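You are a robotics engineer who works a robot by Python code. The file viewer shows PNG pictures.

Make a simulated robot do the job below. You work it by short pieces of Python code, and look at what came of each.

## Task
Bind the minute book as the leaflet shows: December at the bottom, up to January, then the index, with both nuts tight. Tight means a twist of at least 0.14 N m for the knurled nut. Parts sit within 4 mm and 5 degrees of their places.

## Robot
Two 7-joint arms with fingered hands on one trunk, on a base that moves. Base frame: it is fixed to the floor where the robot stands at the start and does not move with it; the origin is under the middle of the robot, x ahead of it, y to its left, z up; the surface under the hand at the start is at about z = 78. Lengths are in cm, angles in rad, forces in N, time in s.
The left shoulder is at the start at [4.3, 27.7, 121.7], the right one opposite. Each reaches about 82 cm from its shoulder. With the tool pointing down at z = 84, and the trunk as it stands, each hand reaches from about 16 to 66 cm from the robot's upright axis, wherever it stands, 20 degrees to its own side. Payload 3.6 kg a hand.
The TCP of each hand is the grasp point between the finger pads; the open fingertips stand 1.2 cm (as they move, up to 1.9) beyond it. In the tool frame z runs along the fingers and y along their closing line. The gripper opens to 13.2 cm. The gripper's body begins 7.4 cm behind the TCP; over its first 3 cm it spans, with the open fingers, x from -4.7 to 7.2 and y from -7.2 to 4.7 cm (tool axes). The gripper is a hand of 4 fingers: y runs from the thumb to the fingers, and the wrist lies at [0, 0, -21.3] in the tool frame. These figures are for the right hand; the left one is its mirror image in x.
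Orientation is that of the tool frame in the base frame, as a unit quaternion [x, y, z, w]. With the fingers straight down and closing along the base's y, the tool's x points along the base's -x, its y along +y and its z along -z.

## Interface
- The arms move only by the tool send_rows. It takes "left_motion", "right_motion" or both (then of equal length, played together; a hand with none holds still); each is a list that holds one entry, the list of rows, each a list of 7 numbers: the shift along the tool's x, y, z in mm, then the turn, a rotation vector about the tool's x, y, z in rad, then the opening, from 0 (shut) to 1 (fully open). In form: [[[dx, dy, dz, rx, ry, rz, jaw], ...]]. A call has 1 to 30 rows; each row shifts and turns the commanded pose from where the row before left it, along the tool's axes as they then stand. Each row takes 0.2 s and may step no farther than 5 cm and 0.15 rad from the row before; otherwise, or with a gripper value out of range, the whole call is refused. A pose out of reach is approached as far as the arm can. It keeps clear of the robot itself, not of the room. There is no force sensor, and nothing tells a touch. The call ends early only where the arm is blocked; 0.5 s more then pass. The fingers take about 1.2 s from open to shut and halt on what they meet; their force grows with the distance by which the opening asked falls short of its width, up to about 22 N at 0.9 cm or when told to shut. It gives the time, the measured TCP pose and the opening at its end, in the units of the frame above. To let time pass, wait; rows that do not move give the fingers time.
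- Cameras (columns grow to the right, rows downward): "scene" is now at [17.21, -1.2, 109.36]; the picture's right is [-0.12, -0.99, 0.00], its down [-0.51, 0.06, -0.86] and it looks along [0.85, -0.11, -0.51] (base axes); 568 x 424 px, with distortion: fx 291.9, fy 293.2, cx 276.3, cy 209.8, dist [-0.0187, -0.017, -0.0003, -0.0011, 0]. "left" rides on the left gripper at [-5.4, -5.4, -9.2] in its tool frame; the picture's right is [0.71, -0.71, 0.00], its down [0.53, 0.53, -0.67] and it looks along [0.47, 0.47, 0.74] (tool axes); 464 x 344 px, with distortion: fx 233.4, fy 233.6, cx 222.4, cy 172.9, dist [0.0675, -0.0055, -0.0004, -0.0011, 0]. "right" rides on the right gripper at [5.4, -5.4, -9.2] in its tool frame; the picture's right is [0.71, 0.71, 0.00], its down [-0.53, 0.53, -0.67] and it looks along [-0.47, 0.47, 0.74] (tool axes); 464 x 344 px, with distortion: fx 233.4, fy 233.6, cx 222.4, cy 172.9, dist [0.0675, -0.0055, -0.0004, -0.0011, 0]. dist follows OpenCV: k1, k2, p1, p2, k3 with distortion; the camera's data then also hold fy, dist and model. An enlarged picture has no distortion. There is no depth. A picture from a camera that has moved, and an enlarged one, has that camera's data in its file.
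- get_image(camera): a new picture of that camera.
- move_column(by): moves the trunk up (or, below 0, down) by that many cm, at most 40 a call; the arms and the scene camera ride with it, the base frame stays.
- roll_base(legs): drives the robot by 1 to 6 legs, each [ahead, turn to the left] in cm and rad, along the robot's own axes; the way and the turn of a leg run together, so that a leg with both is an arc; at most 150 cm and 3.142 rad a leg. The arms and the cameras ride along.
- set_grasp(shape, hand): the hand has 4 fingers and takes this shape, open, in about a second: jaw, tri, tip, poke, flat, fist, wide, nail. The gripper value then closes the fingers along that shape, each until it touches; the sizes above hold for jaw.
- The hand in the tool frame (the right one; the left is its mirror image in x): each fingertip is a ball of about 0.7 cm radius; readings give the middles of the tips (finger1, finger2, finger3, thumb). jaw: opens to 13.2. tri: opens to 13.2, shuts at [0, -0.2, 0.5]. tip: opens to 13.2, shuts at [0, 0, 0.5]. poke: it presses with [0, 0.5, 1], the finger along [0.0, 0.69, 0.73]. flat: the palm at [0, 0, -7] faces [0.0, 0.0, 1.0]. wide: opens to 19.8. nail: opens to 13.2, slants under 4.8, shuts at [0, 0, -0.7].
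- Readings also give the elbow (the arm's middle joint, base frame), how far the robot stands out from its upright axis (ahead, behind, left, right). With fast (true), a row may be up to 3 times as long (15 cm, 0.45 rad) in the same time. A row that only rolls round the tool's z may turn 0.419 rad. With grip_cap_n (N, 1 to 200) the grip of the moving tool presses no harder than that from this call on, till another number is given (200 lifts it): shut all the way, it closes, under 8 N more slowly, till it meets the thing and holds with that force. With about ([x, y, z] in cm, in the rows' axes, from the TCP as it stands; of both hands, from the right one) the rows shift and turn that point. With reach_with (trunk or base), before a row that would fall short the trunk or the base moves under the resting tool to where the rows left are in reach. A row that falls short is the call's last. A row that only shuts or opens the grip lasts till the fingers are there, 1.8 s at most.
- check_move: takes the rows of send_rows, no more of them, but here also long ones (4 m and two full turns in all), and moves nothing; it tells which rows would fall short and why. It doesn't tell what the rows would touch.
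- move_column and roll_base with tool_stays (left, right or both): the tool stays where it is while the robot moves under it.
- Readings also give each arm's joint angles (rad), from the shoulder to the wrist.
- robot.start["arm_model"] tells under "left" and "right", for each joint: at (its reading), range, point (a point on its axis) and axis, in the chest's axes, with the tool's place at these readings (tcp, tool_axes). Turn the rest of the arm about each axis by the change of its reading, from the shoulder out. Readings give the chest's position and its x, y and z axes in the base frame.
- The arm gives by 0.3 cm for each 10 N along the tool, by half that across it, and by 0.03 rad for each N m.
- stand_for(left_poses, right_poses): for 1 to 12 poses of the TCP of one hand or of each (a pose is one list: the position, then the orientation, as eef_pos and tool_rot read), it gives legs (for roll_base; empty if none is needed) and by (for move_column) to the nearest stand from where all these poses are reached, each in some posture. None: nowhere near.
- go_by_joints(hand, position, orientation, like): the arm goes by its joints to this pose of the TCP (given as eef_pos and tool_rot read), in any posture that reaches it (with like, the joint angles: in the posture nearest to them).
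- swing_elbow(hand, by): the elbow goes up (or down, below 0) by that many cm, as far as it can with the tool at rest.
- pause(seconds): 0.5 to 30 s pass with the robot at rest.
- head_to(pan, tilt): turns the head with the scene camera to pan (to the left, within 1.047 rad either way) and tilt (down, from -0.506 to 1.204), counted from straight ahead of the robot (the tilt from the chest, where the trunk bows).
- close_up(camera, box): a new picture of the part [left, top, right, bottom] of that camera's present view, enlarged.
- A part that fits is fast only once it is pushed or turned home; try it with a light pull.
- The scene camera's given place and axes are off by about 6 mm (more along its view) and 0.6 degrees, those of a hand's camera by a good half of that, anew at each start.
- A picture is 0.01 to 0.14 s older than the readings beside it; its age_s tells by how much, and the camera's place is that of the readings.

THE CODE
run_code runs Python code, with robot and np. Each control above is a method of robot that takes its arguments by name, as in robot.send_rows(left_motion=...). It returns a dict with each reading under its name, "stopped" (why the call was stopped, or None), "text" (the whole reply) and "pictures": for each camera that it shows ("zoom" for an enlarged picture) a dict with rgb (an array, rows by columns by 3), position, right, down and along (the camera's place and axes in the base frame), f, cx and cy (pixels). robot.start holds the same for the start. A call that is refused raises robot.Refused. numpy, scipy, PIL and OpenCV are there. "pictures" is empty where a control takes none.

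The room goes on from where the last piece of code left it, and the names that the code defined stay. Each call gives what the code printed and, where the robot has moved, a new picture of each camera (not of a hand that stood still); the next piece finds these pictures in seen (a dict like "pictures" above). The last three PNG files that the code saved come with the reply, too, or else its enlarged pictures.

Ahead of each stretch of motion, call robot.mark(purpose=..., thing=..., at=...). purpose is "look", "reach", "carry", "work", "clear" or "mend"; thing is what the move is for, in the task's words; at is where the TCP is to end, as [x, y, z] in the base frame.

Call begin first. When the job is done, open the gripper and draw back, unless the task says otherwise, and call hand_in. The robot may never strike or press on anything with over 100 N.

Request:
begin()

```text
The code runs in /workdir/runs/start0.
t: 0.0
left_eef_pos: [44.6, 14.14, 108.86]
left_tool_rot: [0.0, 1.0, 0.001, -0.001]
left_width: 13.2
left_shape: jaw
left_fingertips: [[-7.27, 0.01, 0.46], [-0.08, 7.36, 0.53], [7.37, -0.05, 0.57], [0.03, -7.27, 0.58]]
left_joint angles: [1.543, 0.82, -1.121, 1.74, -1.431, 1.716, -0.318]
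left_elbow: [32.74, 40.0, 125.5]
right_eef_pos: [47.08, -26.86, 109.41]
right_tool_rot: [0.0, 1.0, 0.0, 0.0]
right_width: 13.18
right_shape: jaw
right_fingertips: [[7.23, 0.04, 0.49], [-0.04, 7.2, 0.58], [-7.19, -0.03, 0.51], [0.01, -7.29, 0.62]]
right_joint angles: [1.297, 1.025, -0.843, 1.714, -1.534, 1.881, 2.522]
right_elbow: [28.76, -47.33, 121.58]
trunk travel left (down, up): [-47.5, 20.1]
robot x, y, heading: [0.03, -0.01, 0.002]
stands out: [55.1, 25.0, 46.5, 54.8]
chest position: [0.49, -0.06, 119.72]
chest axes: [[0.9999, 0.0, -0.0158], [0.0, 1.0, 0.0], [0.0158, 0.0, 0.9999]]
head pan, tilt: [-0.126, 0.534]
at 0 s; pictures: scene, right, left
```

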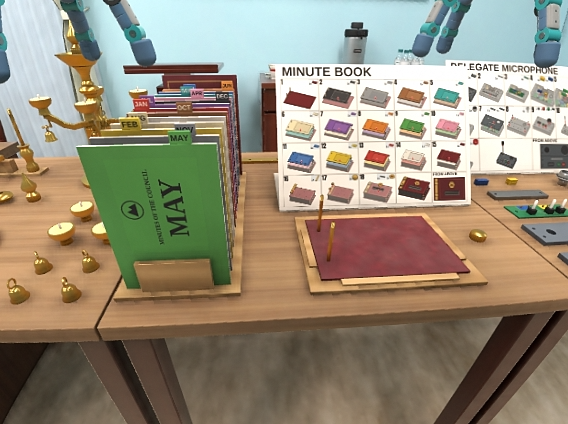

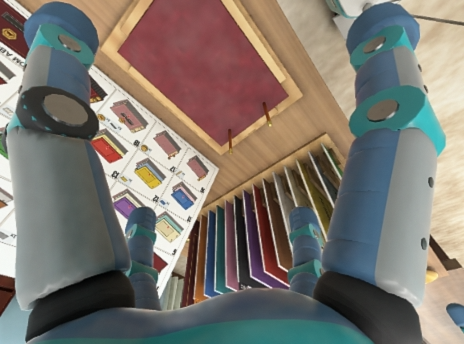

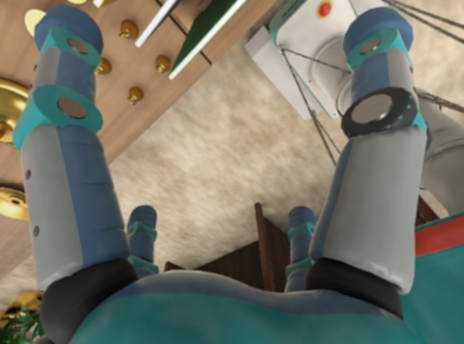

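```python
import numpy as np, cv2
from PIL import Image
print(robot.start.keys())
for k,v in robot.start['pictures'].items():
    print(k,{a:(b if a!='rgb' else b.shape) for a,b in v.items()})
print(robot.start['arm_model'])
r=robot.close_up(camera='scene',box=[270,58,480,215])
print(r['text'])
print({a:(b if a!='rgb' else b.shape) for a,b in r['pictures']['zoom'].items()})
```

```text
dict_keys(['stopped', 'text', 't', 'left_eef_pos', 'left_tool_rot', 'left_width', 'left_shape', 'left_fingertips', 'left_joint angles', 'left_elbow', 'right_eef_pos', 'right_tool_rot', 'right_width', 'right_shape', 'right_fingertips', 'right_joint angles', 'right_elbow', 'trunk travel left (down, up)', 'robot x, y, heading', 'stands out', 'chest position', 'chest axes', 'head pan, tilt', 'pictures', 'arm_model'])
scene {'position': array([ 17.21,  -1.2 , 109.36]), 'right': array([-1.249e-01, -9.922e-01,  1.000e-04]), 'down': array([-0.5064,  0.0636, -0.86  ]), 'along': array([ 0.8532, -0.1075, -0.5104]), 'f': 291.9, 'cx': 276.3, 'cy': 209.8, 'fy': 293.2, 'dist': array([-0.0187, -0.017 , -0.0003, -0.0011,  0.    ]), 'model': 'radial', 'age_s': 0.045, 'rgb': (424, 568, 3)}
right {'position': array([ 41.57, -32.35, 118.7 ]), 'right': array([-0.7068,  0.7075,  0.0013]), 'down': array([0.527 , 0.5252, 0.6682]), 'along': array([ 0.4721,  0.4729, -0.7439]), 'f': 233.4, 'cx': 222.4, 'cy': 172.9, 'fy': 233.6, 'dist': array([ 0.0675, -0.0055, -0.0004, -0.0011,  0.    ]), 'model': 'radial', 'age_s': 0.038, 'rgb': (344, 464, 3)}
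left {'position': array([ 50.  ,   8.6 , 118.04]), 'right': array([-7.066e-01, -7.076e-01,  4.000e-04]), 'down': array([-0.525 ,  0.5246,  0.6702]), 'along': array([-0.4744,  0.4734, -0.7422]), 'f': 233.4, 'cx': 222.4, 'cy': 172.9, 'fy': 233.6, 'dist': array([ 0.0675, -0.0055, -0.0004, -0.0011,  0.    ]), 'model': 'radial', 'age_s': 0.023, 'rgb': (344, 464, 3)}
{'left': {'at': [1.54357, 0.821, -1.12137, 1.74009, -1.43082, 1.71566, -0.31782], 'range': [[-1.15192, 2.96706], [-0.40143, 2.56563], [-2.56563, 2.56563], [0.03491, 2.51327], [-2.86234, 2.86234], [-2.00713, 2.00713], [-3.00197, 3.00197]], 'point': [[1.88, 21.46, 0.15], [3.89, 27.68, 2.02], [12.0, 32.2, 3.19], [32.27, 40.2, 6.43], [37.82, 32.5, 8.25], [43.84, 14.09, 11.18], [43.92, 14.09, 5.68]], 'axis': [[0.0003, -0.9553, -0.2955], [0.0263, -0.2954, 0.955], [-0.8669, -0.4825, -0.1253], [0.1926, -0.0922, -0.9769], [-0.3072, 0.9399, -0.1493], [0.9497, 0.3127, 0.0149], [-0.0157, 0.0, 0.9999]], 'slides': [False, False, False, False, False, False, False], 'tcp': [44.17, 14.09, -10.11], 'tool_axes': [[-0.9999, -0.0003, -0.0157], [-0.0003, 1.0, 0.0], [0.0157, 0.0, -0.9999]]}, 'right': {'at': [1.29661, 1.02486, -0.84352, 1.71356, -1.53345, 1.88216, 2.52287], 'range': [[-1.15192, 2.96706], [-0.40143, 2.56563], [-2.56563, 2.56563], [0.03491, 2.51327], [-2.86234, 2.86234], [-2.00713, 2.00713], [-3.00197, 3.00197]], 'point': [[1.88, -21.46, 0.15], [3.81, -27.83, 1.55], [10.56, -34.32, 1.58], [28.21, -47.47, 2.58], [35.61, -42.04, 5.62], [46.32, -26.85, 11.79], [46.41, -26.85, 6.29]], 'axis': [[-0.0003, -0.9553, 0.2955], [-0.2698, -0.2845, -0.9199], [0.7206, -0.6934, 0.003], [-0.2231, -0.2277, 0.9478], [0.5473, 0.7754, 0.3151], [-0.8145, 0.5801, -0.0129], [0.0158, 0.0, -0.9999]], 'slides': [False, False, False, False, False, False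, False], 'tcp': [46.66, -26.85, -9.49], 'tool_axes': [[-0.9999, 0.0, -0.0158], [0.0, 1.0, 0.0], [0.0158, 0.0, -0.9999]]}}
2.62 times; it has an f, cx and cy of its own
{'position': array([ 17.21,  -1.2 , 109.36]), 'right': array([-1.249e-01, -9.922e-01,  1.000e-04]), 'down': array([-0.5064,  0.0636, -0.86  ]), 'along': array([ 0.8532, -0.1075, -0.5104]), 'f': 765.8, 'cx': 17.3, 'cy': 407.2, 'age_s': 0.045, 'rgb': (421, 568, 3)}
at 0 s; pictures: 002_zoom.png
```

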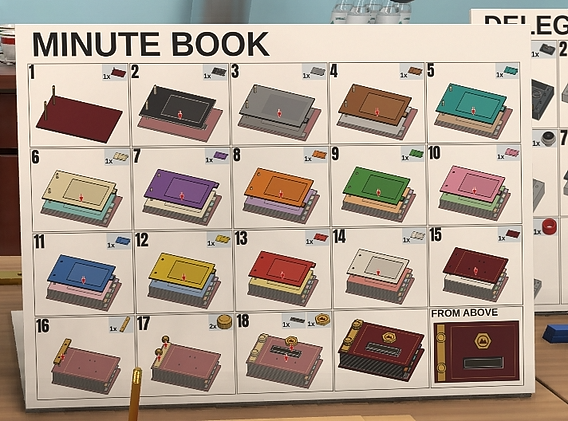

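```python
import os
def zoom(cam,box,name):
    r=robot.close_up(camera=cam,box=box)
    p=r['pictures']['zoom']
    im=Image.fromarray(p['rgb'])
    im=im.resize((im.width*2,im.height*2),Image.LANCZOS)
    im.save(name+'.png')
    return p
z1=zoom('scene',[275,78,375,148],'a')
z2=zoom('scene',[372,78,472,148],'b')
z3=zoom('scene',[275,140,375,210],'c')
```

```text
at 0 s; pictures: a.png, b.png, c.png
```

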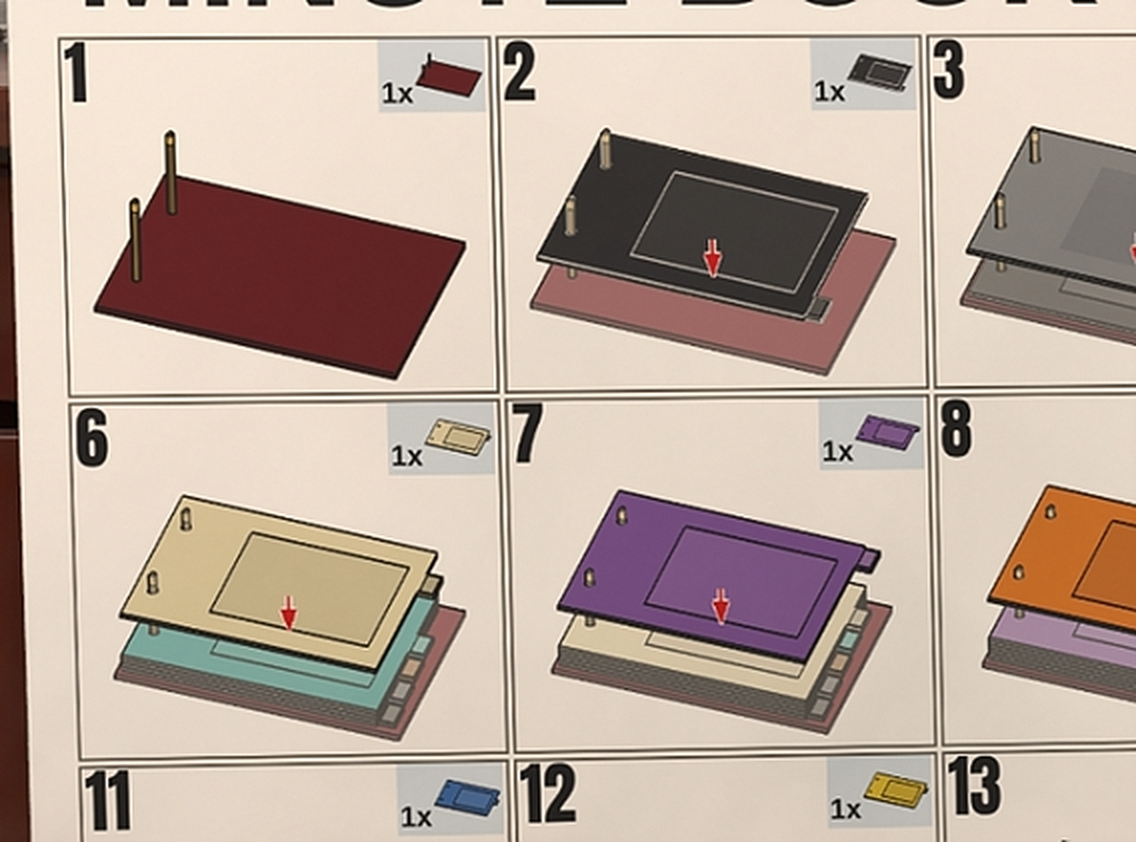

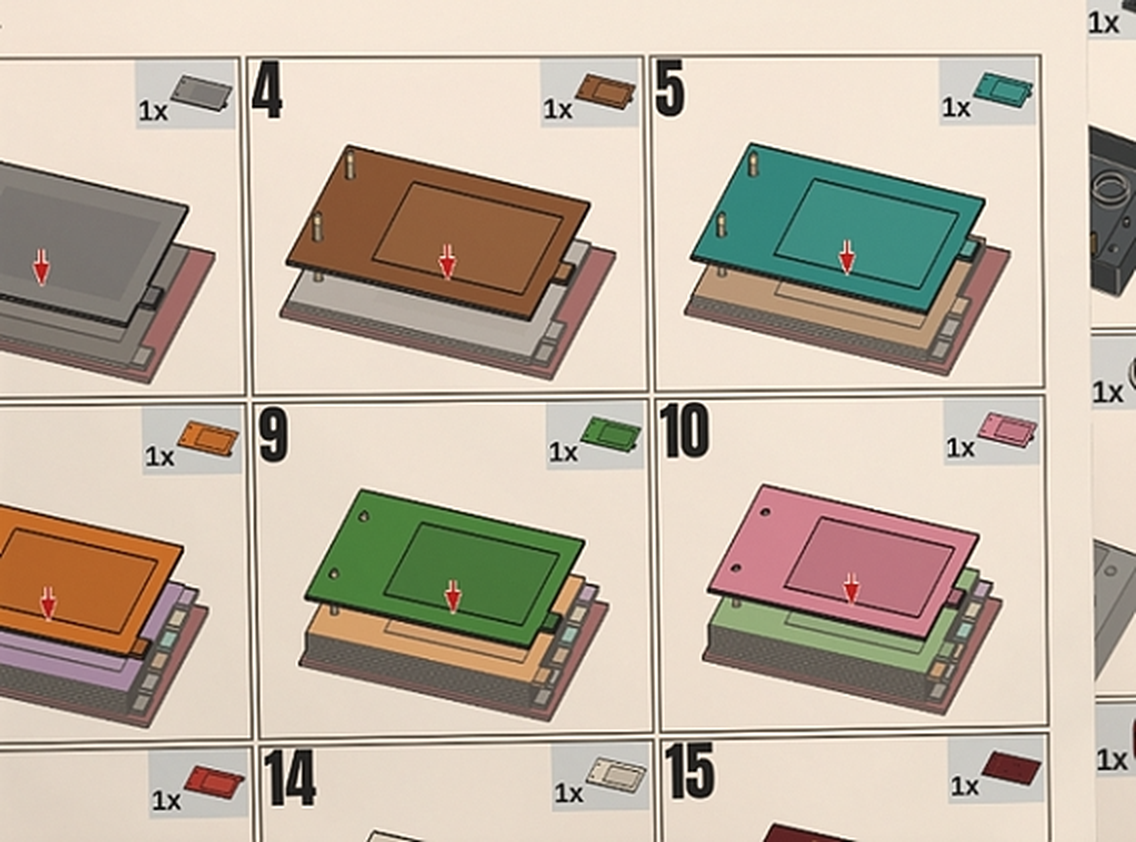

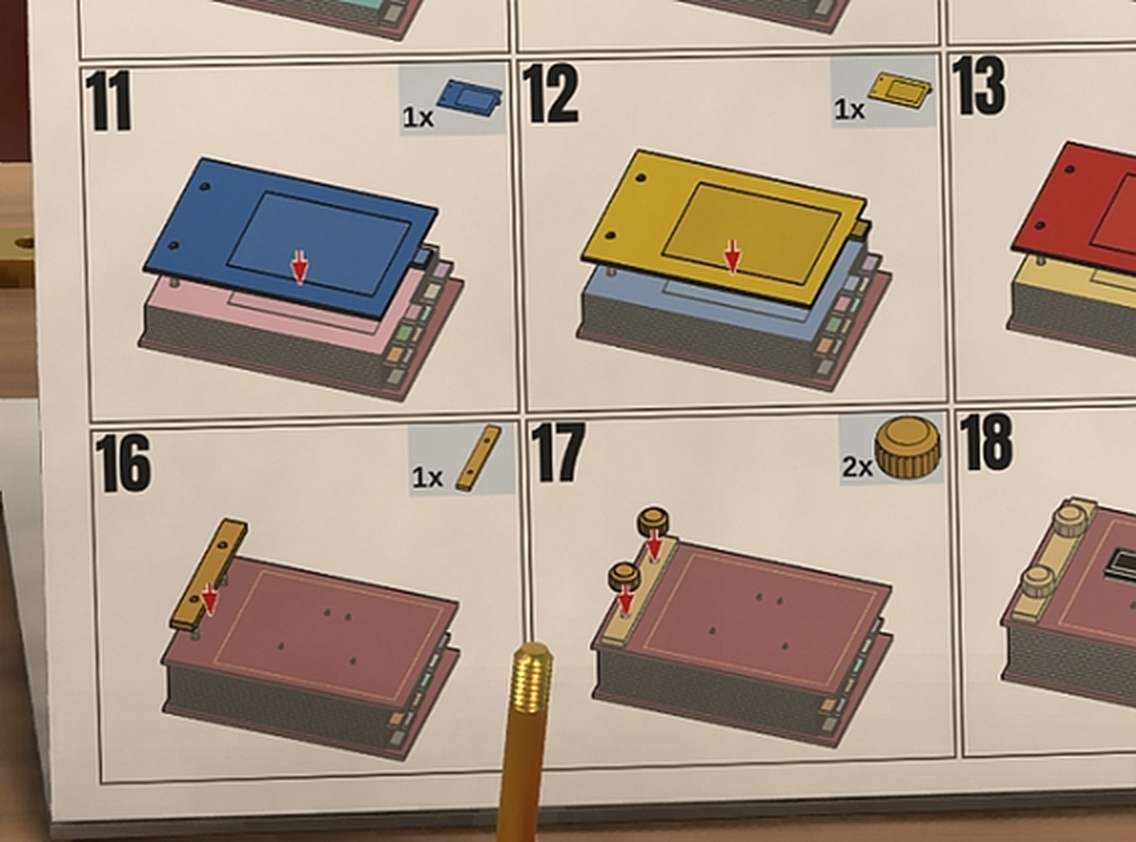

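```python
z4=zoom('scene',[372,140,472,210],'a')
z5=zoom('scene',[60,60,270,310],'b')
z6=zoom('scene',[285,170,520,305],'c')
```

```text
at 0 s; pictures: a.png, b.png, c.png
```

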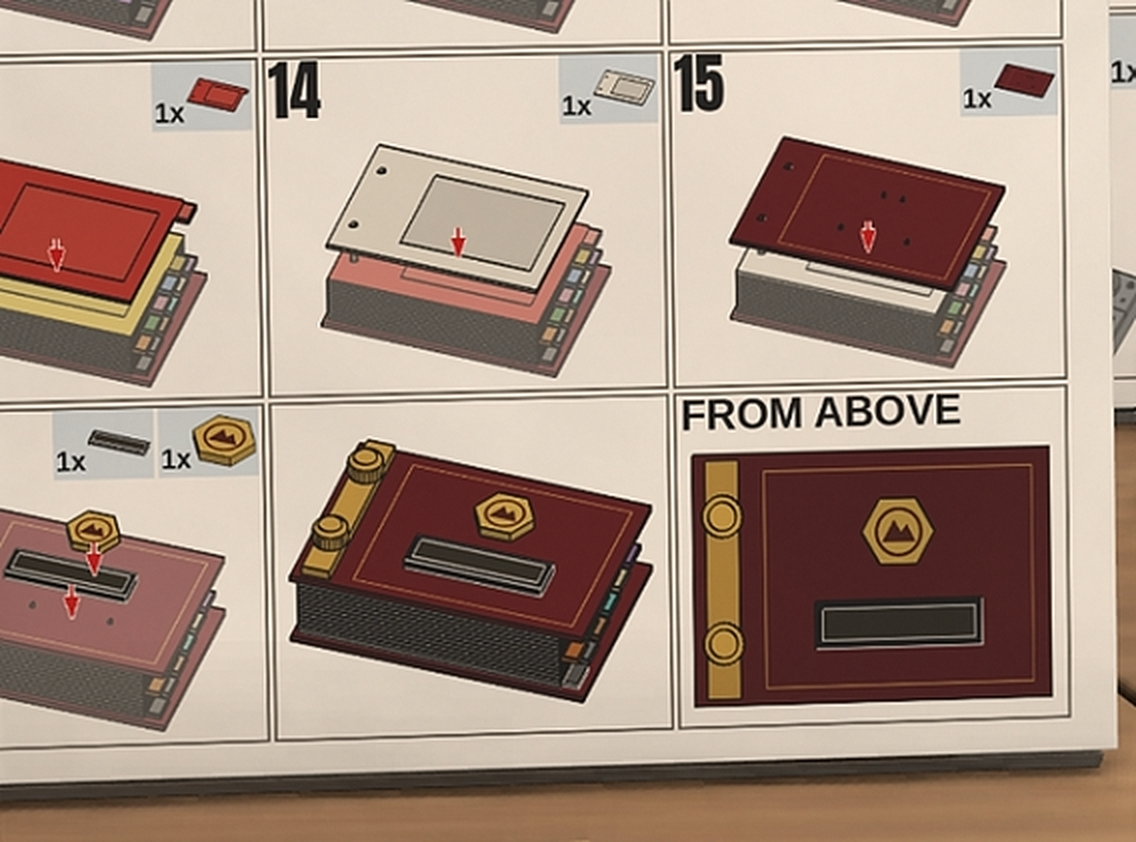

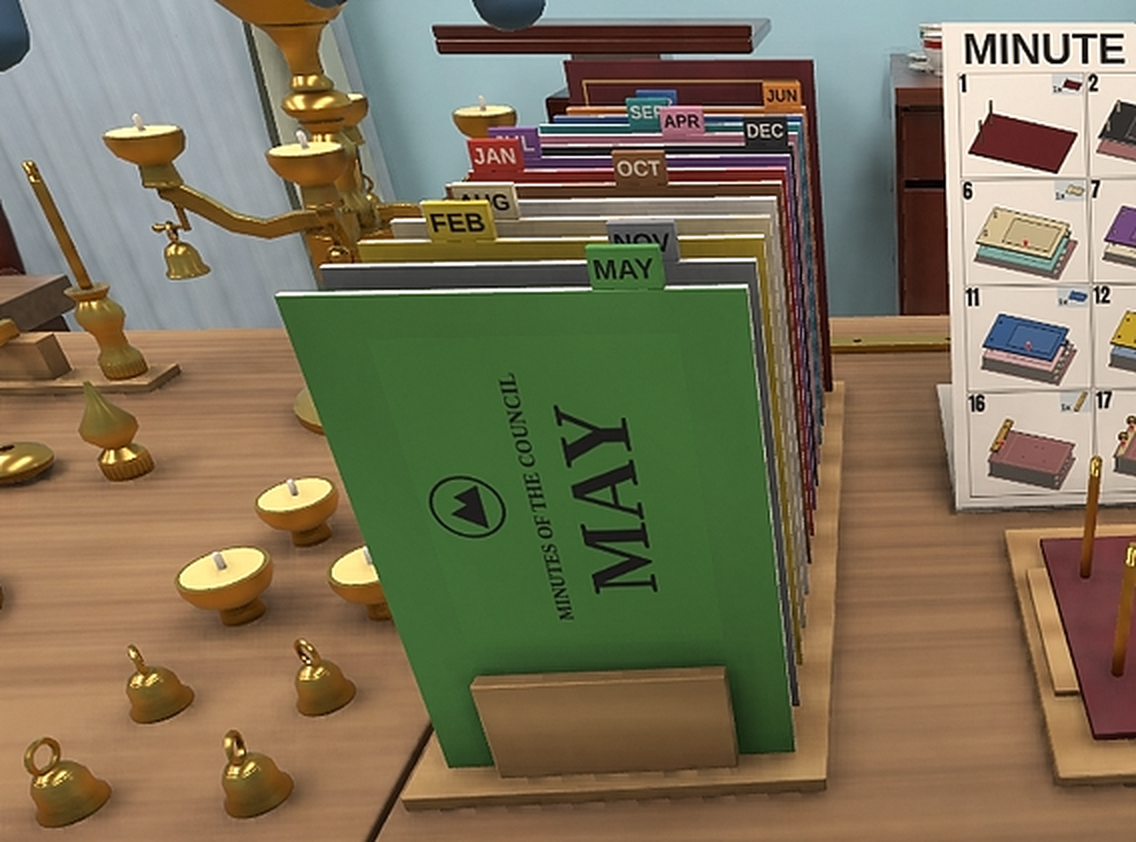

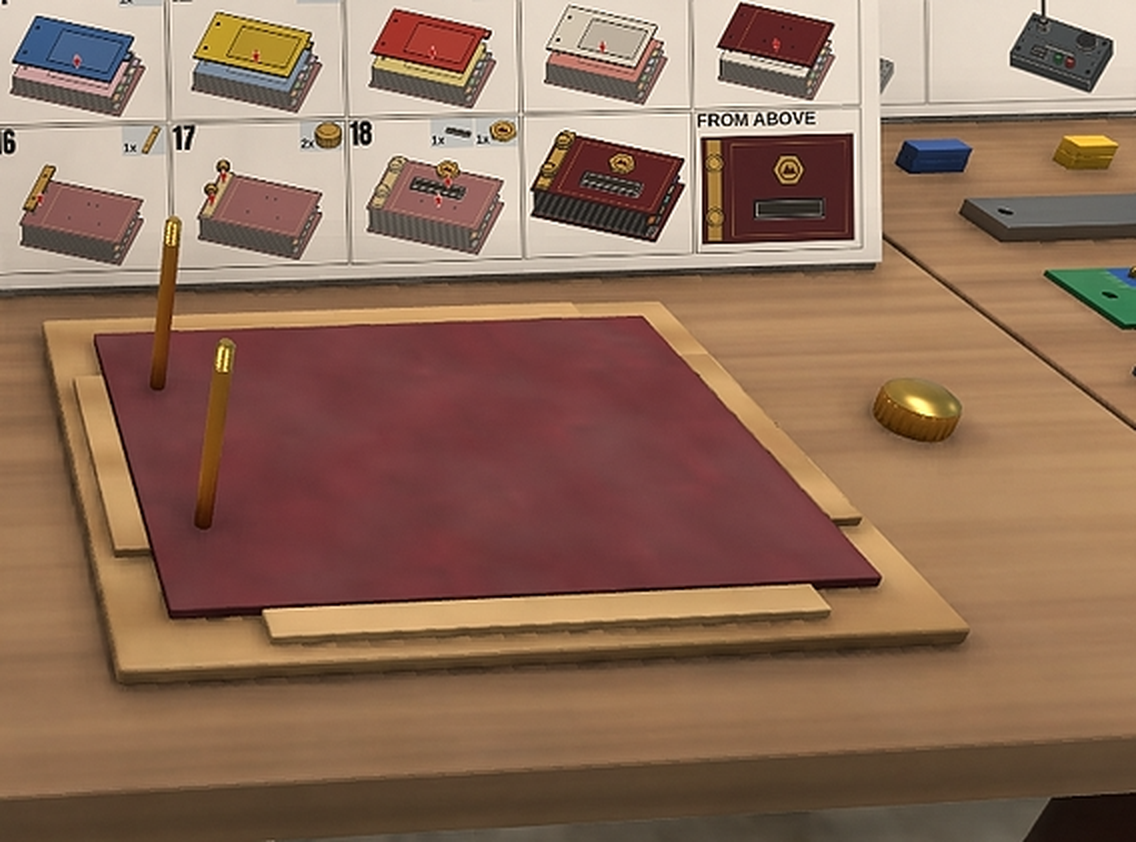

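```python
z7=zoom('right',[160,120,360,320],'a')
z8=zoom('right',[80,0,320,180],'b')
z9=zoom('scene',[100,55,300,175],'c')
```

```text
at 0 s; pictures: a.png, b.png, c.png
```

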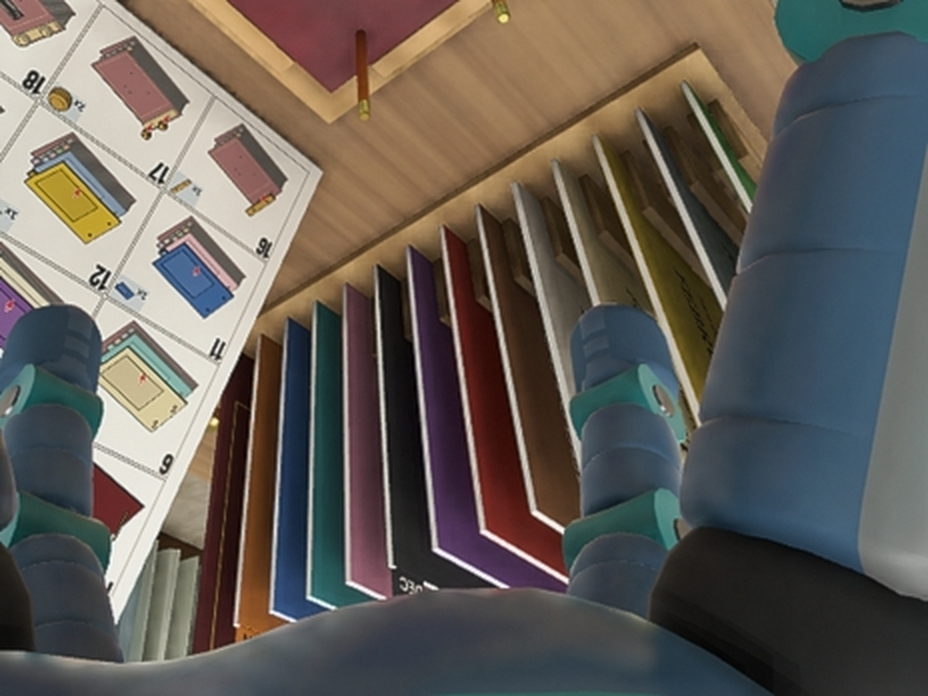

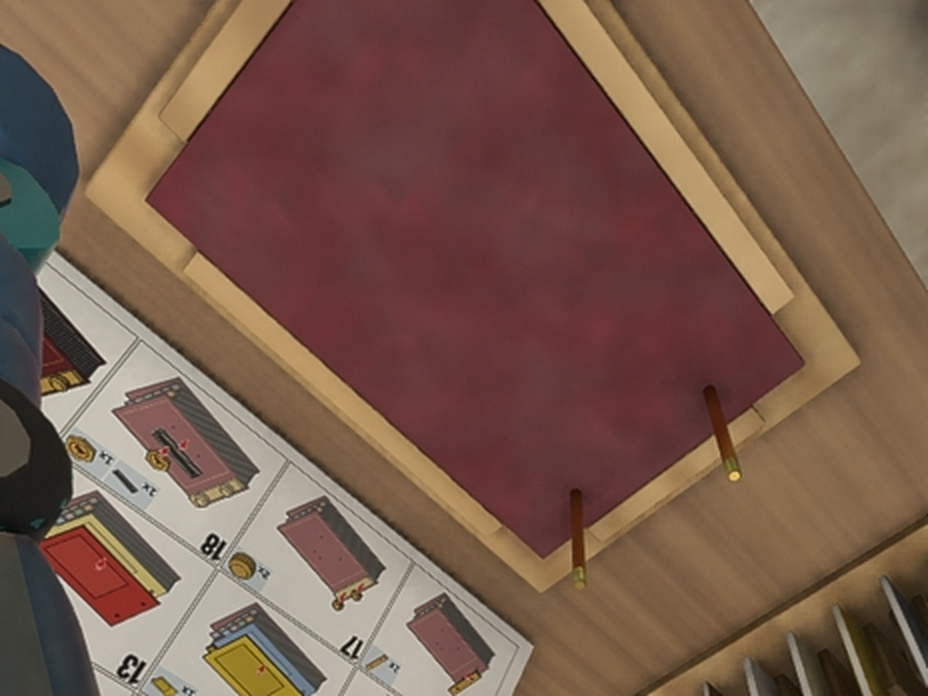

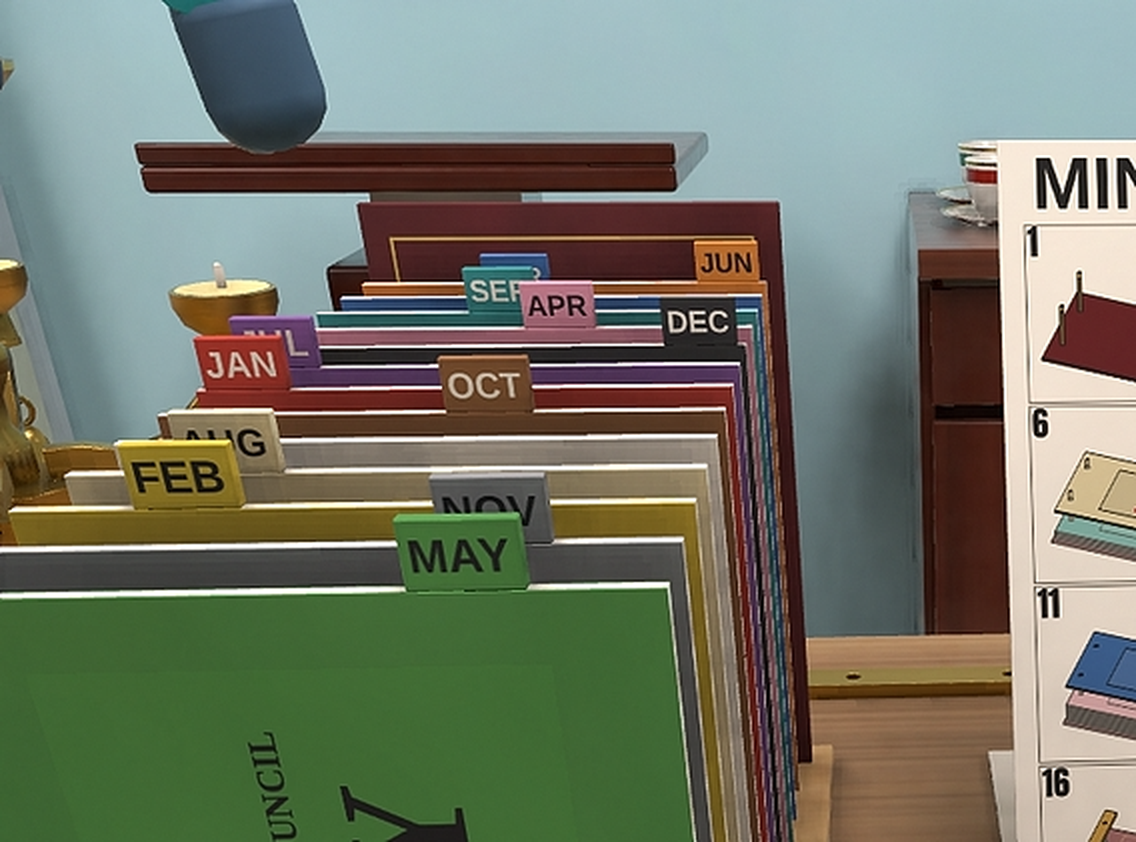

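```python
from scipy.spatial.transform import Rotation as Rot
np.set_printoptions(precision=2,suppress=True,linewidth=150)
def ray(p,u,v,s=1):
    u=(u+0.5)/s-0.5; v=(v+0.5)/s-0.5
    if 'dist' in p and p.get('dist') is not None:
        K=np.array([[p['f'],0,p['cx']],[0,p.get('fy',p['f']),p['cy']],[0,0,1]])
        x,y=cv2.undistortPoints(np.array([[[u,v]]],float),K,np.array(p['dist']))[0,0]
    else:
        x=(u-p['cx'])/p['f']; y=(v-p['cy'])/p.get('fy',p['f'])
    d=np.array(p['along'])+x*np.array(p['right'])+y*np.array(p['down'])
    return np.array(p['position'],float),d/np.linalg.norm(d)
def onz(p,u,v,z,s=1):
    o,d=ray(p,u,v,s); return o+d*(z-o[2])/d[2]
def onplane(p,u,v,P,n,s=1):
    o,d=ray(p,u,v,s); return o+d*np.dot(np.array(P)-o,n)/np.dot(d,n)
def tri(*rays):
    A=np.zeros((3,3));b=np.zeros(3)
    for o,d in rays:
        M=np.eye(3)-np.outer(d,d);A+=M;b+=M@o
    X=np.linalg.solve(A,b)
    return X,[round(float(np.linalg.norm(np.cross(X-o,d))),2) for o,d in rays]
def proj(p,X,s=1):
    X=np.atleast_2d(np.array(X,float))-np.array(p['position'])
    x=X@np.array(p['right']);y=X@np.array(p['down']);z=X@np.array(p['along'])
    x=x/z;y=y/z
    if p.get('dist') is not None:
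        k1,k2,p1,p2,k3=p['dist'];r2=x*x+y*y;g=1+k1*r2+k2*r2*r2+k3*r2**3
        x,y=x*g+2*p1*x*y+p2*(r2+2*x*x),y*g+p1*(r2+2*y*y)+2*p2*x*y
    u=p['f']*x+p['cx'];v=p.get('fy',p['f'])*y+p['cy']
    return (np.stack([u,v],-1)+0.5)*s-0.5
pairs={'post near base':((203,524),(709,390)),'post far base':((158,386),(575,492)),'post near tip':((226,340),(734,475)),'post far tip':((173,217),(580,582)),
'cover NL':((169,611),(804,364)),'cover FL':((95,335),(542,558)),'cover FR':((643,316),(146,201)),'jig NL':((119,676),(859,361)),'jig FL':((42,322),(541,592))}
for k,(a,b) in pairs.items():
    print(k,tri(ray(z6,*a,2),ray(z8,*b,2)))
print('cover NR',onz(z6,881,577,79,2))
print('nut',onz(z6,918,400,79,2))
print('green BR',tri(ray(z5,794,750,2),ray(z7,684,84,2)))
print('rack NR',tri(ray(z5,826,780,2),ray(z7,697,43,2)))
for k,(a,b) in {'brown':((725,408),(533,513)),'red':((733,385),(481,531)),'purple':((740,364),(436,550)),'black':((745,345),(390,568)),'pink':((752,326),(348,582)),'teal':((757,309),(309,598)),'blue':((762,295),(272,613)),'orange':((766,281),(236,625))}.items():
    print(k,tri(ray(z9,*a,2),ray(z7,*b,2)))
```

```text
post near base (array([ 49.86, -13.7 ,  79.86]), [0.55, 0.55])
post far base (array([ 57.78, -14.17,  79.82]), [0.5, 0.5])
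post near tip (array([ 49.84, -13.63,  87.05]), [0.46, 0.46])
post far tip (array([ 57.77, -14.09,  86.99]), [0.45, 0.45])
cover NL (array([ 46.16, -11.63,  79.8 ]), [0.58, 0.58])
cover FL (array([ 61.7 , -12.55,  79.75]), [0.45, 0.45])
cover FR (array([ 60.83, -35.62,  79.39]), [0.59, 0.59])
jig NL (array([44.39, -9.71, 79.2 ]), [0.56, 0.56])
jig FL (array([ 63.57, -10.77,  79.31]), [0.47, 0.47])
cover NR [ 46.21 -34.68  79.  ]
nut [ 55.03 -42.94  79.  ]
green BR (array([46.92,  1.15, 79.93]), [0.37, 0.37])
rack NR (array([45.21, -0.28, 79.56]), [0.6, 0.6])
brown (array([ 61.35,   0.5 , 100.04]), [0.03, 0.03])
red (array([ 64.28,   0.33, 100.  ]), [0.0, 0.0])
purple (array([ 67.02,   0.18, 100.06]), [0.02, 0.02])
black (array([ 70.02,   0.07, 100.06]), [0.03, 0.03])
pink (array([ 72.81,  -0.16, 100.07]), [0.04, 0.04])
teal (array([ 75.63,  -0.31, 100.13]), [0.04, 0.04])
blue (array([ 78.46,  -0.47, 100.16]), [0.01, 0.01])
orange (array([ 81.34,  -0.63, 100.15]), [0.08, 0.08])
at 0 s; pictures: none, as the robot has not moved
```

```python
za=zoom('left',[200,0,464,200],'a')
zb=zoom('scene',[380,0,568,100],'b')
zc=zoom('scene',[0,260,568,424],'c')
def Rzy(z,y):
    z=np.array(z,float);z/=np.linalg.norm(z);y=np.array(y,float);y-=z*(y@z);y/=np.linalg.norm(y)
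    return np.stack([np.cross(y,z),y,z],1)
def pose(p,R): return [float(a) for a in p]+[float(a) for a in Rot.from_matrix(R).as_quat()]
for x in (47,60,70,84):
    r=robot.stand_for(right_poses=[pose([x,5,99],Rzy([0,0,-1],[1,0,0]))]); print(x,r['text'])
r=robot.stand_for(right_poses=[pose([53,-33,84],Rzy([0,1,0],[0,0,-1]))]); print(r['text'])
r=robot.stand_for(right_poses=[pose([53,-33,84],Rzy([0,1,0],[0,0,-1])),pose([84,5,99],Rzy([0,0,-1],[1,0,0])),pose([47,5,99],Rzy([0,0,-1],[1,0,0]))]); print(r['text'])
print(r)
print([m for m in dir(robot) if not m.startswith('_')])
```

```text
47 legs: [[7.5, 0.0]]
by: 0.0
60 legs: [[0.0, 0.464], [16.77, 0.0], [0.0, -0.464]]
by: 0.0
70 legs: [[0.0, 0.785], [21.21, 0.0], [0.0, -0.524]]
by: 0.0
84 legs: [[0.0, -0.464], [16.77, 0.0], [0.0, 1.511]]
by: 0.0
legs: [[0.0, -0.785], [10.61, 0.0], [0.0, 0.785]]
by: -20.0
legs: [[0.0, -0.464], [16.77, 0.0], [0.0, 1.511]]
by: -10.0
{'stopped': None, 'text': 'legs: [[0.0, -0.464], [16.77, 0.0], [0.0, 1.511]]\nby: -10.0', 'legs': [[0.0, -0.464], [16.77, 0.0], [0.0, 1.511]], 'by': -10.0, 'pictures': {}}
['Refused', 'start']
at 0 s; pictures: scene, a.png, b.png, c.png
```

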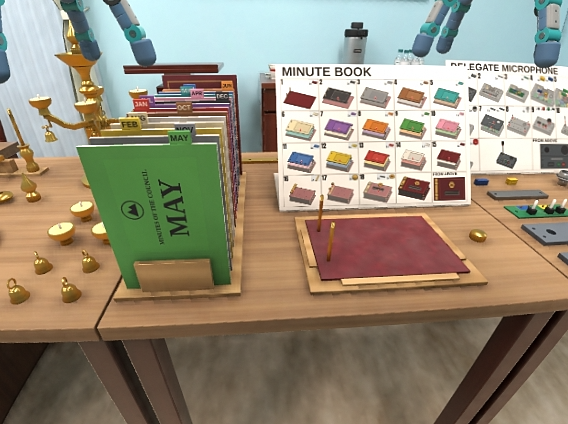

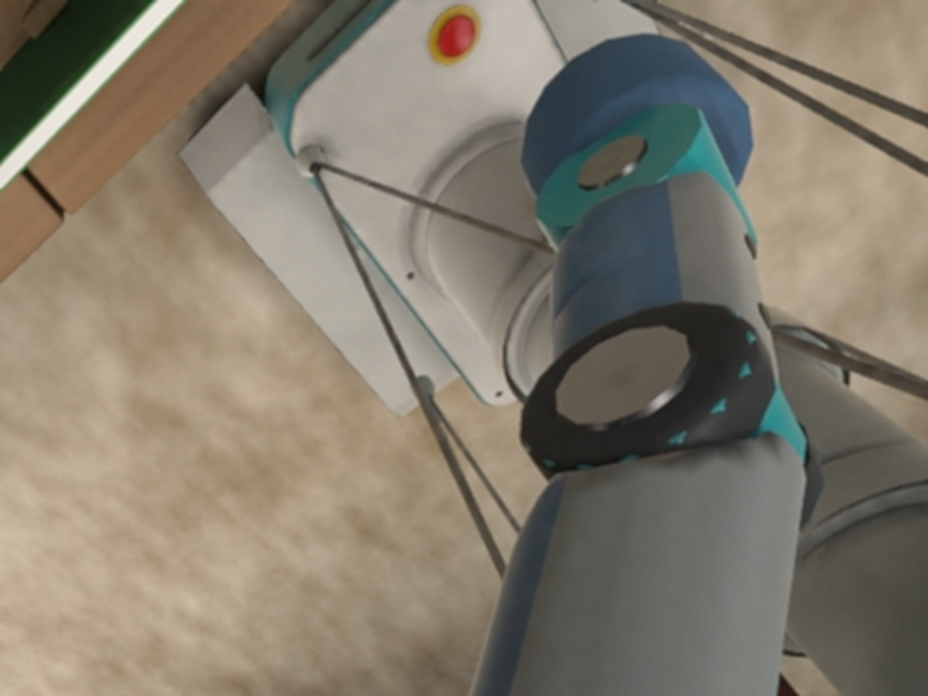

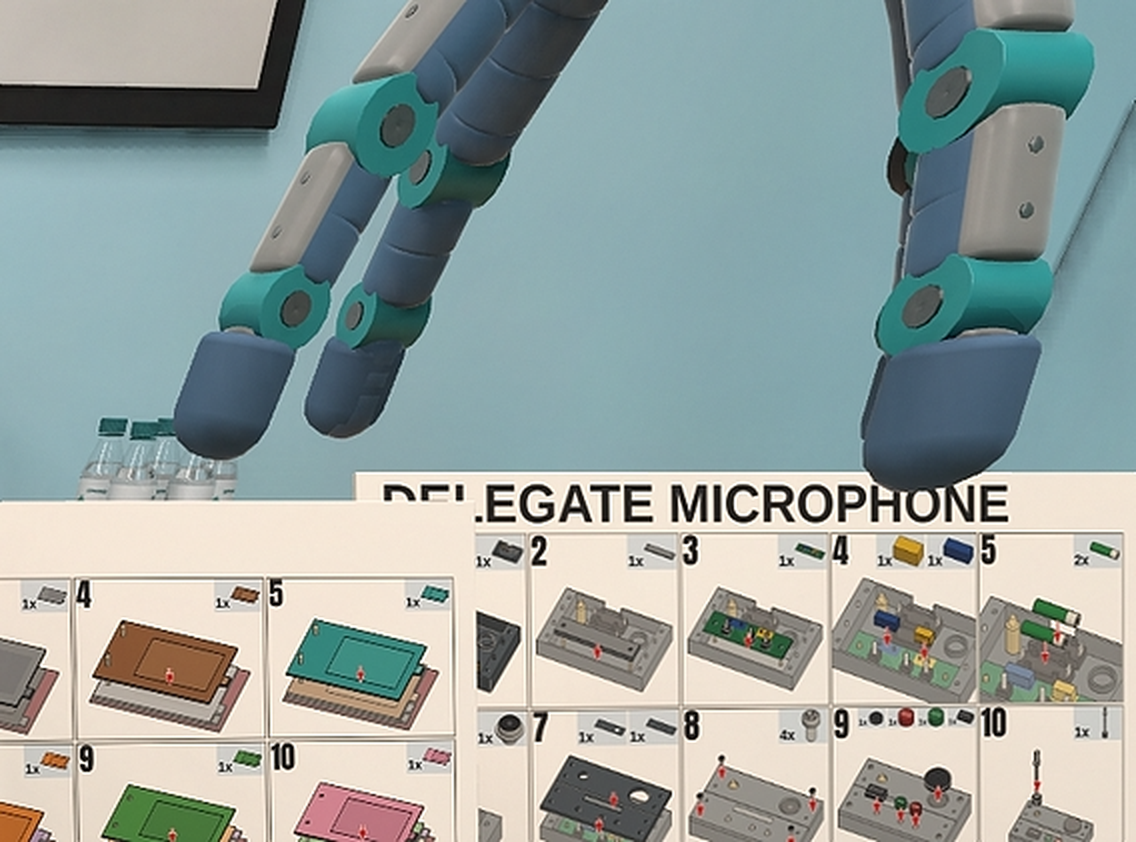

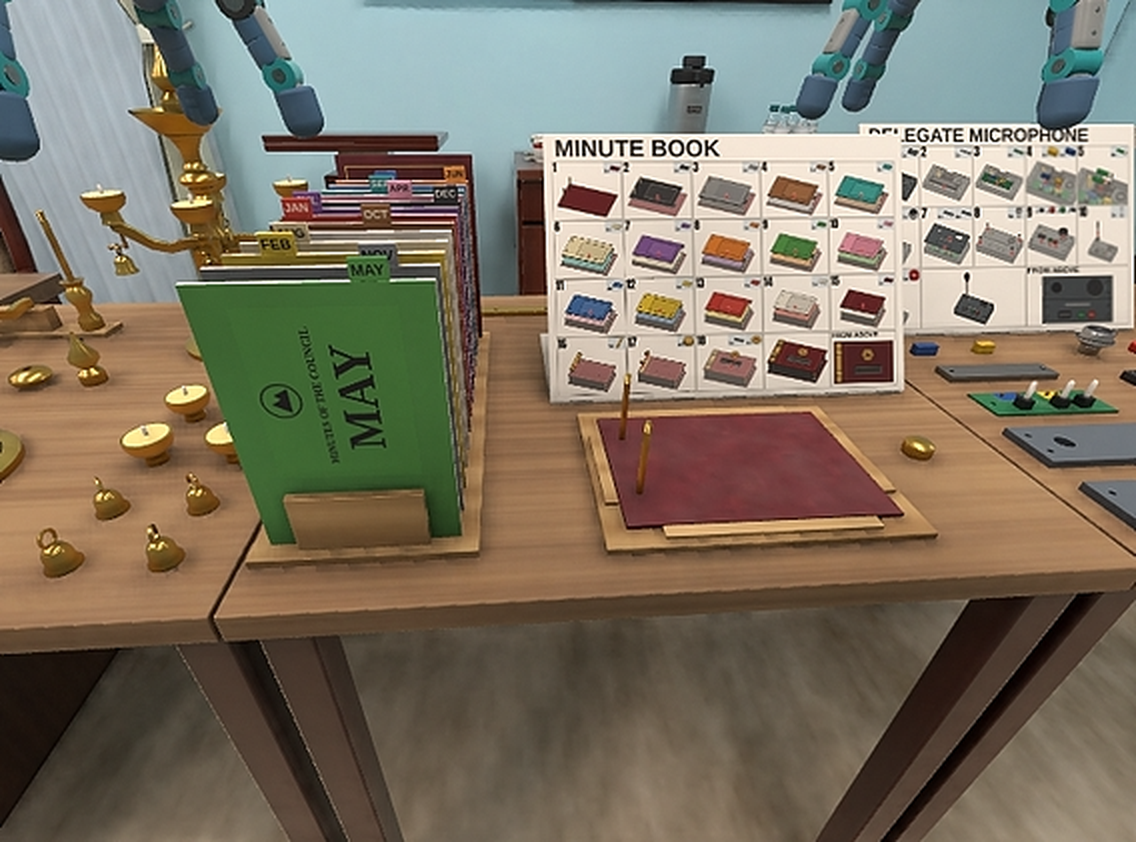

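```python
S0=robot.start['pictures']['scene'];R0=robot.start['pictures']['right'];L0=robot.start['pictures']['left']
for n,uv in {'table NL':(215,617),'table N mid':(700,592),'table NR':(1125,563),'tableR far':(905,390),'table far':(510,297),'bar':(510,313),'leaflet BL':(552,403),'leaflet BR':(903,392),'leaflet foot back L':(541,335),'nut':(918,452),'lamp base':(205,350)}.items():
    print(n,onz(zc,*uv,78,2))
for n,uv in {'leaflet TL':(544,135),'leaflet TR':(905,135)}.items():
    print(n,[onplane(zc,*uv,[x,0,0],[1,0,0],2) for x in (68,72,76)])
for n,uv in {'legL':(340,640),'legL2':(262,640),'legR':(972,600),'legR2':(1070,598)}.items():
    print(n,[onplane(zc,*uv,[x,0,0],[1,0,0],2) for x in (42,45,48)])
for n,uv in {'fender front':(180,155),'fender front2':(247,87),'fender back':(402,415),'fender top front':(208,192),'body front L':(270,95),'body':(480,400),'wire anchor':(315,165),'wire2':(425,385)}.items():
    print(n,[onz(za,*uv,z,2) for z in (10,20,30)])
for n,uv in {'edge':(65,213),'edge2':(290,3)}.items():
    print(n,[onz(za,*uv,z,2) for z in (78,76)])
```

```text
table NL [43.65 18.26 78.  ]
table N mid [ 41.51 -15.51  78.  ]
table NR [ 40.06 -48.71  78.  ]
tableR far [ 66.79 -50.87  78.  ]
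table far [105.15  -6.22  78.  ]
bar [97.68 -5.71 78.  ]
leaflet BL [69.06 -8.55 78.  ]
leaflet BR [ 66.38 -50.3   78.  ]
leaflet foot back L [88.4  -9.59 78.  ]
nut [ 55.13 -43.37  78.  ]
lamp base [89.09 36.91 78.  ]
leaflet TL [array([ 68.  ,  -7.52, 105.66]), array([ 72.  ,  -8.01, 105.37]), array([ 76.  ,  -8.51, 105.08])]
leaflet TR [array([ 68.  , -41.51, 105.36]), array([ 72.  , -44.68, 105.04]), array([ 76.  , -47.86, 104.73])]
legL [array([42.  ,  9.96, 76.36]), array([45.  , 11.31, 72.36]), array([48.  , 12.66, 68.37])]
legL2 [array([42.  , 14.87, 77.23]), array([45.  , 16.82, 73.34]), array([48.  , 18.76, 69.45])]
legR [array([ 42.  , -39.93,  72.74]), array([ 45.  , -44.62,  68.31]), array([ 48.  , -49.31,  63.88])]
legR2 [array([ 42.  , -49.8 ,  71.47]), array([ 45.  , -55.69,  66.88]), array([ 48.  , -61.57,  62.3 ])]
fender front [array([24.31, 21.36, 10.  ]), array([26.69, 20.18, 20.  ]), array([29.07, 19.  , 30.  ])]
fender front2 [array([24.22, 11.46, 10.  ]), array([26.61, 11.2 , 20.  ]), array([28.99, 10.93, 30.  ])]
fender back [array([-24.23,  21.35,  10.  ]), array([-17.36,  20.17,  20.  ]), array([-10.49,  18.99,  30.  ])]
fender top front [array([18.87, 21.67, 10.  ]), array([21.75, 20.46, 20.  ]), array([24.63, 19.25, 30.  ])]
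body front L [array([21.78, 10.12, 10.  ]), array([24.39,  9.98, 20.  ]), array([27.  ,  9.84, 30.  ])]
body [array([-30.  ,  12.16,  10.  ]), array([-22.6 ,  11.83,  20.  ]), array([-15.19,  11.5 ,  30.  ])]
wire anchor [array([12.21, 10.77, 10.  ]), array([15.71, 10.57, 20.  ]), array([19.21, 10.37, 30.  ])]
wire2 [array([-22.35,  16.5 ,  10.  ]), array([-15.65,  15.77,  20.  ]), array([-8.96, 15.03, 30.  ])]
edge [array([42.37, 18.62, 78.  ]), array([41.99, 19.12, 76.  ])]
edge2 [array([41.51,  6.68, 78.  ]), array([41.09,  6.59, 76.  ])]
at 0 s; pictures: none, as the robot has not moved
```

```python
from scipy.optimize import least_squares
AM=robot.start['arm_model']
def fk(hand,q,full=False):
    m=AM[hand];R=np.eye(3);t=np.zeros(3);pts=[];axs=[]
    for i in range(7):
        a=np.array(m['axis'][i]);a=a/np.linalg.norm(a);p=np.array(m['point'][i])
        pts.append(R@p+t);axs.append(R@a)
        Ri=Rot.from_rotvec(a*(q[i]-m['at'][i])).as_matrix()
        t=t+R@(p-Ri@p);R=R@Ri
    P=R@np.array(m['tcp'])+t;T=R@np.array(m['tool_axes']).T
    return (P,T,np.array(pts),np.array(axs)) if full else (P,T)
def chest(bx,by,th,dz):
    Rz=Rot.from_euler('z',th).as_matrix()
    return np.array([bx,by,0])+Rz@np.array([0.46,-0.05,119.72+dz]),Rz@np.array(robot.start['chest axes']).T
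def ik(hand,P,R,ch,q0,it=60,null=0.1):
    c,C=ch;p=C.T@(np.array(P)-c);T=C.T@R
    lo,hi=np.array(AM[hand]['range']).T;q=np.array(q0,float);mid=(lo+hi)/2
    for k in range(it):
        P1,T1,pts,axs=fk(hand,q,True)
        e=np.r_[(p-P1)/30,Rot.from_matrix(T@T1.T).as_rotvec()]
        J=np.r_[np.cross(axs,P1-pts).T/30,axs.T]
        Ji=J.T@np.linalg.inv(J@J.T+1e-4*np.eye(6))
        g=-((q-mid)/((hi-lo)/2))**3
        dq=Ji@e+(np.eye(7)-Ji@J)@g*(null if k<it-8 else 0)
        n=np.abs(dq).max()
        if n>0.3:dq*=0.3/n
        q=np.clip(q+dq,lo,hi)
    P1,T1,pts,axs=fk(hand,q,True)
    err=np.linalg.norm(p-P1)+30*np.linalg.norm(Rot.from_matrix(T@T1.T).as_rotvec())
    return q,err,(C@pts.T).T+c
TH=-0.055
Rt=Rot.from_euler('z',TH).as_matrix();ex,ey,ez=Rt.T
def Rpick(al): return Rzy(-ez*np.cos(al)+ey*np.sin(al),ex)
def Rplace(al,pitch=0): return Rot.from_rotvec(-ex*pitch).as_matrix()@Rzy(ey*np.cos(al)+ex*np.sin(al),-ez)
al=np.radians(35)
for st in [(15,-10,0.5,0),(15,-15,0.8,0),(18,-12,0.6,5),(15,-10,0.8,-5),(12,-8,0.9,0)]:
    ch=chest(*st);print(st,'shoulder',ch[1]@np.array([3.81,-27.83,1.55])+ch[0])
    for n,P,R in [('place',[47.5,-31,83],Rplace(al,0.1)),('hover',[47.5,-31,92],Rplace(al,0.1)),('front',[47,2.5,98.5],Rpick(al)),('front up',[47,-8,118],Rpick(1.3)),('rear',[84,1,101],Rpick(al)),('rear up',[84,-10,120],Rpick(1.3))]:
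        q,e,pts=ik('right',P,R,ch,[0.8,0.8,-0.8,1.5,-1,1.2,-1.5])
        print('  ',n,q,round(e,2),'elbow',pts[3],'wrist',pts[5])
```

```text
(15, -10, 0.5, 0) shoulder [ 32.13 -32.41 121.21]
   place [-0.92  0.13  0.23  1.95 -0.89  0.92 -2.14] 0.0 elbow [  9.57 -46.95  99.67] wrist [ 34.36 -47.65  84.74]
   hover [-1.06  0.15  0.3   2.27 -0.96  0.84 -1.88] 0.0 elbow [  6.99 -47.98 103.18] wrist [ 34.36 -47.65  93.74]
   front [ 1.2   0.83 -1.25  2.4  -2.22  1.17 -0.72] 0.0 elbow [ 62.97 -33.37 115.7 ] wrist [ 46.33  -9.69 115.93]
   front up [ 0.07  1.56  0.19  2.51 -1.97  0.44 -0.92] 24.08 elbow [ 48.71 -59.33 120.32] wrist [ 54.25 -31.31 125.06]
   rear [ 1.28  0.82 -1.06  1.   -1.33  1.1  -2.27] 0.0 elbow [ 63.33 -32.11 118.22] wrist [ 83.33 -11.19 118.43]
   rear up [ 0.86  1.04 -0.22  1.3  -1.1   1.13 -2.42] 0.0 elbow [ 60.32 -44.   113.59] wrist [ 82.87 -30.47 125.69]
(15, -15, 0.8, 0) shoulder [ 37.99 -31.34 121.21]
   place [-1.14 -0.14  0.27  1.94 -0.78  0.98 -2.33] 0.0 elbow [ 12.51 -46.66 103.7 ] wrist [ 34.36 -47.65  84.74]
   hover [-1.15 -0.4   0.52  2.28 -1.05  1.17 -1.93] 2.88 elbow [  9.78 -39.68 103.88] wrist [ 35.72 -47.14  93.43]
   front [ 1.12  0.97 -1.21  2.51 -2.33  1.3  -0.47] 0.78 elbow [ 68.7  -28.07 115.77] wrist [ 46.54  -9.44 115.86]
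   front up [-0.72  1.    0.93  2.51 -1.77  0.68 -1.22] 44.4 elbow [ 45.25 -61.9  109.85] wrist [ 59.53 -39.12 120.56]
   rear [ 1.03  1.24 -0.95  1.39 -1.38  1.   -2.01] 0.0 elbow [ 68.88 -36.27 118.91] wrist [ 83.33 -11.19 118.43]
   rear up [ 0.29  1.27  0.24  1.6  -1.09  1.01 -2.27] 0.0 elbow [ 63.74 -47.82 112.61] wrist [ 82.87 -30.47 125.69]
(18, -12, 0.6, 5) shoulder [ 37.29 -32.59 126.21]
   place [-0.97 -0.    0.22  1.75 -0.82  1.04 -2.38] 0.0 elbow [ 13.69 -45.76 104.92] wrist [ 34.36 -47.65  84.74]
   hover [-1.15 -0.    0.23  2.11 -0.87  0.94 -2.18] 0.0 elbow [ 10.21 -46.56 109.67] wrist [ 34.36 -47.65  93.74]
   front [ 1.04  0.74 -1.31  2.42 -2.48  1.28 -0.6 ] 0.0 elbow [ 66.53 -30.41 115.  ] wrist [ 46.33  -9.69 115.93]
   front up [-0.65  1.25  0.46  2.51 -2.19  0.5  -1.14] 43.03 elbow [ 44.54 -63.69 118.65] wrist [ 58.05 -38.09 119.34]
   rear [ 1.11  0.98 -1.07  1.29 -1.43  0.94 -2.08] 0.0 elbow [ 68.05 -35.64 120.96] wrist [ 83.33 -11.19 118.43]
   rear up [ 0.51  1.09 -0.04  1.59 -1.15  1.   -2.35] 0.0 elbow [ 62.49 -47.65 114.4 ] wrist [ 82.87 -30.47 125.69]
(15, -10, 0.8, -5) shoulder [ 37.99 -26.34 116.21]
   place [-1.15 -0.26  0.56  2.04 -0.88  1.19 -2.07] 0.3 elbow [ 10.92 -38.9   99.1 ] wrist [ 34.48 -47.55  84.67]
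   hover [-1.15 -0.4   0.81  2.33 -0.93  1.31 -1.74] 1.62 elbow [  9.65 -35.37  99.32] wrist [ 35.26 -47.61  93.66]
   front [ 1.12  1.18 -1.01  2.51 -2.11  1.32 -0.47] 14.02 elbow [ 69.22 -28.56 114.58] wrist [ 50.99  -6.11 115.83]
   front up [ 1.32  2.57 -1.07  2.51 -2.45 -0.3  -0.09] 26.15 elbow [ 42.53 -54.28 129.67] wrist [ 57.88 -29.73 129.61]
   rear [ 0.98  1.4  -0.83  1.49 -1.3   1.08 -2.03] 0.0 elbow [ 67.94 -35.62 116.37] wrist [ 83.33 -11.19 118.43]
   rear up [ 0.23  1.35  0.41  1.55 -1.    1.14 -2.26] 0.0 elbow [ 63.12 -44.72 110.05] wrist [ 82.87 -30.47 125.69]
(12, -8, 0.9, 0) shoulder [ 36.51 -21.97 121.21]
   place [-1.07 -0.19  0.62  1.76 -0.76  1.23 -2.21] 0.0 elbow [ 13.15 -38.79 102.35] wrist [ 34.36 -47.65  84.74]
   hover [-1.11 -0.36  0.85  2.08 -0.87  1.31 -1.88] 0.0 elbow [ 10.27 -34.77 103.33] wrist [ 34.36 -47.65  93.74]
   front [ 0.47  1.34 -0.64  2.51 -2.29  1.27 -0.68] 19.27 elbow [ 65.05 -33.39 113.79] wrist [ 53.2   -6.98 113.89]
   front up [ 0.67  2.57 -1.48  2.51 -2.06 -0.74 -1.21] 19.7 elbow [ 45.85 -43.69 141.47] wrist [ 59.25 -30.37 119.54]
   rear [ 0.62  1.5  -0.62  1.47 -1.24  1.   -2.18] 0.0 elbow [ 65.54 -33.99 119.74] wrist [ 83.33 -11.19 118.43]
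   rear up [-0.01  1.22  0.7   1.49 -1.06  1.27 -2.38] 0.0 elbow [ 60.3  -40.88 110.86] wrist [ 82.87 -30.47 125.69]
at 0 s; pictures: none, as the robot has not moved
```

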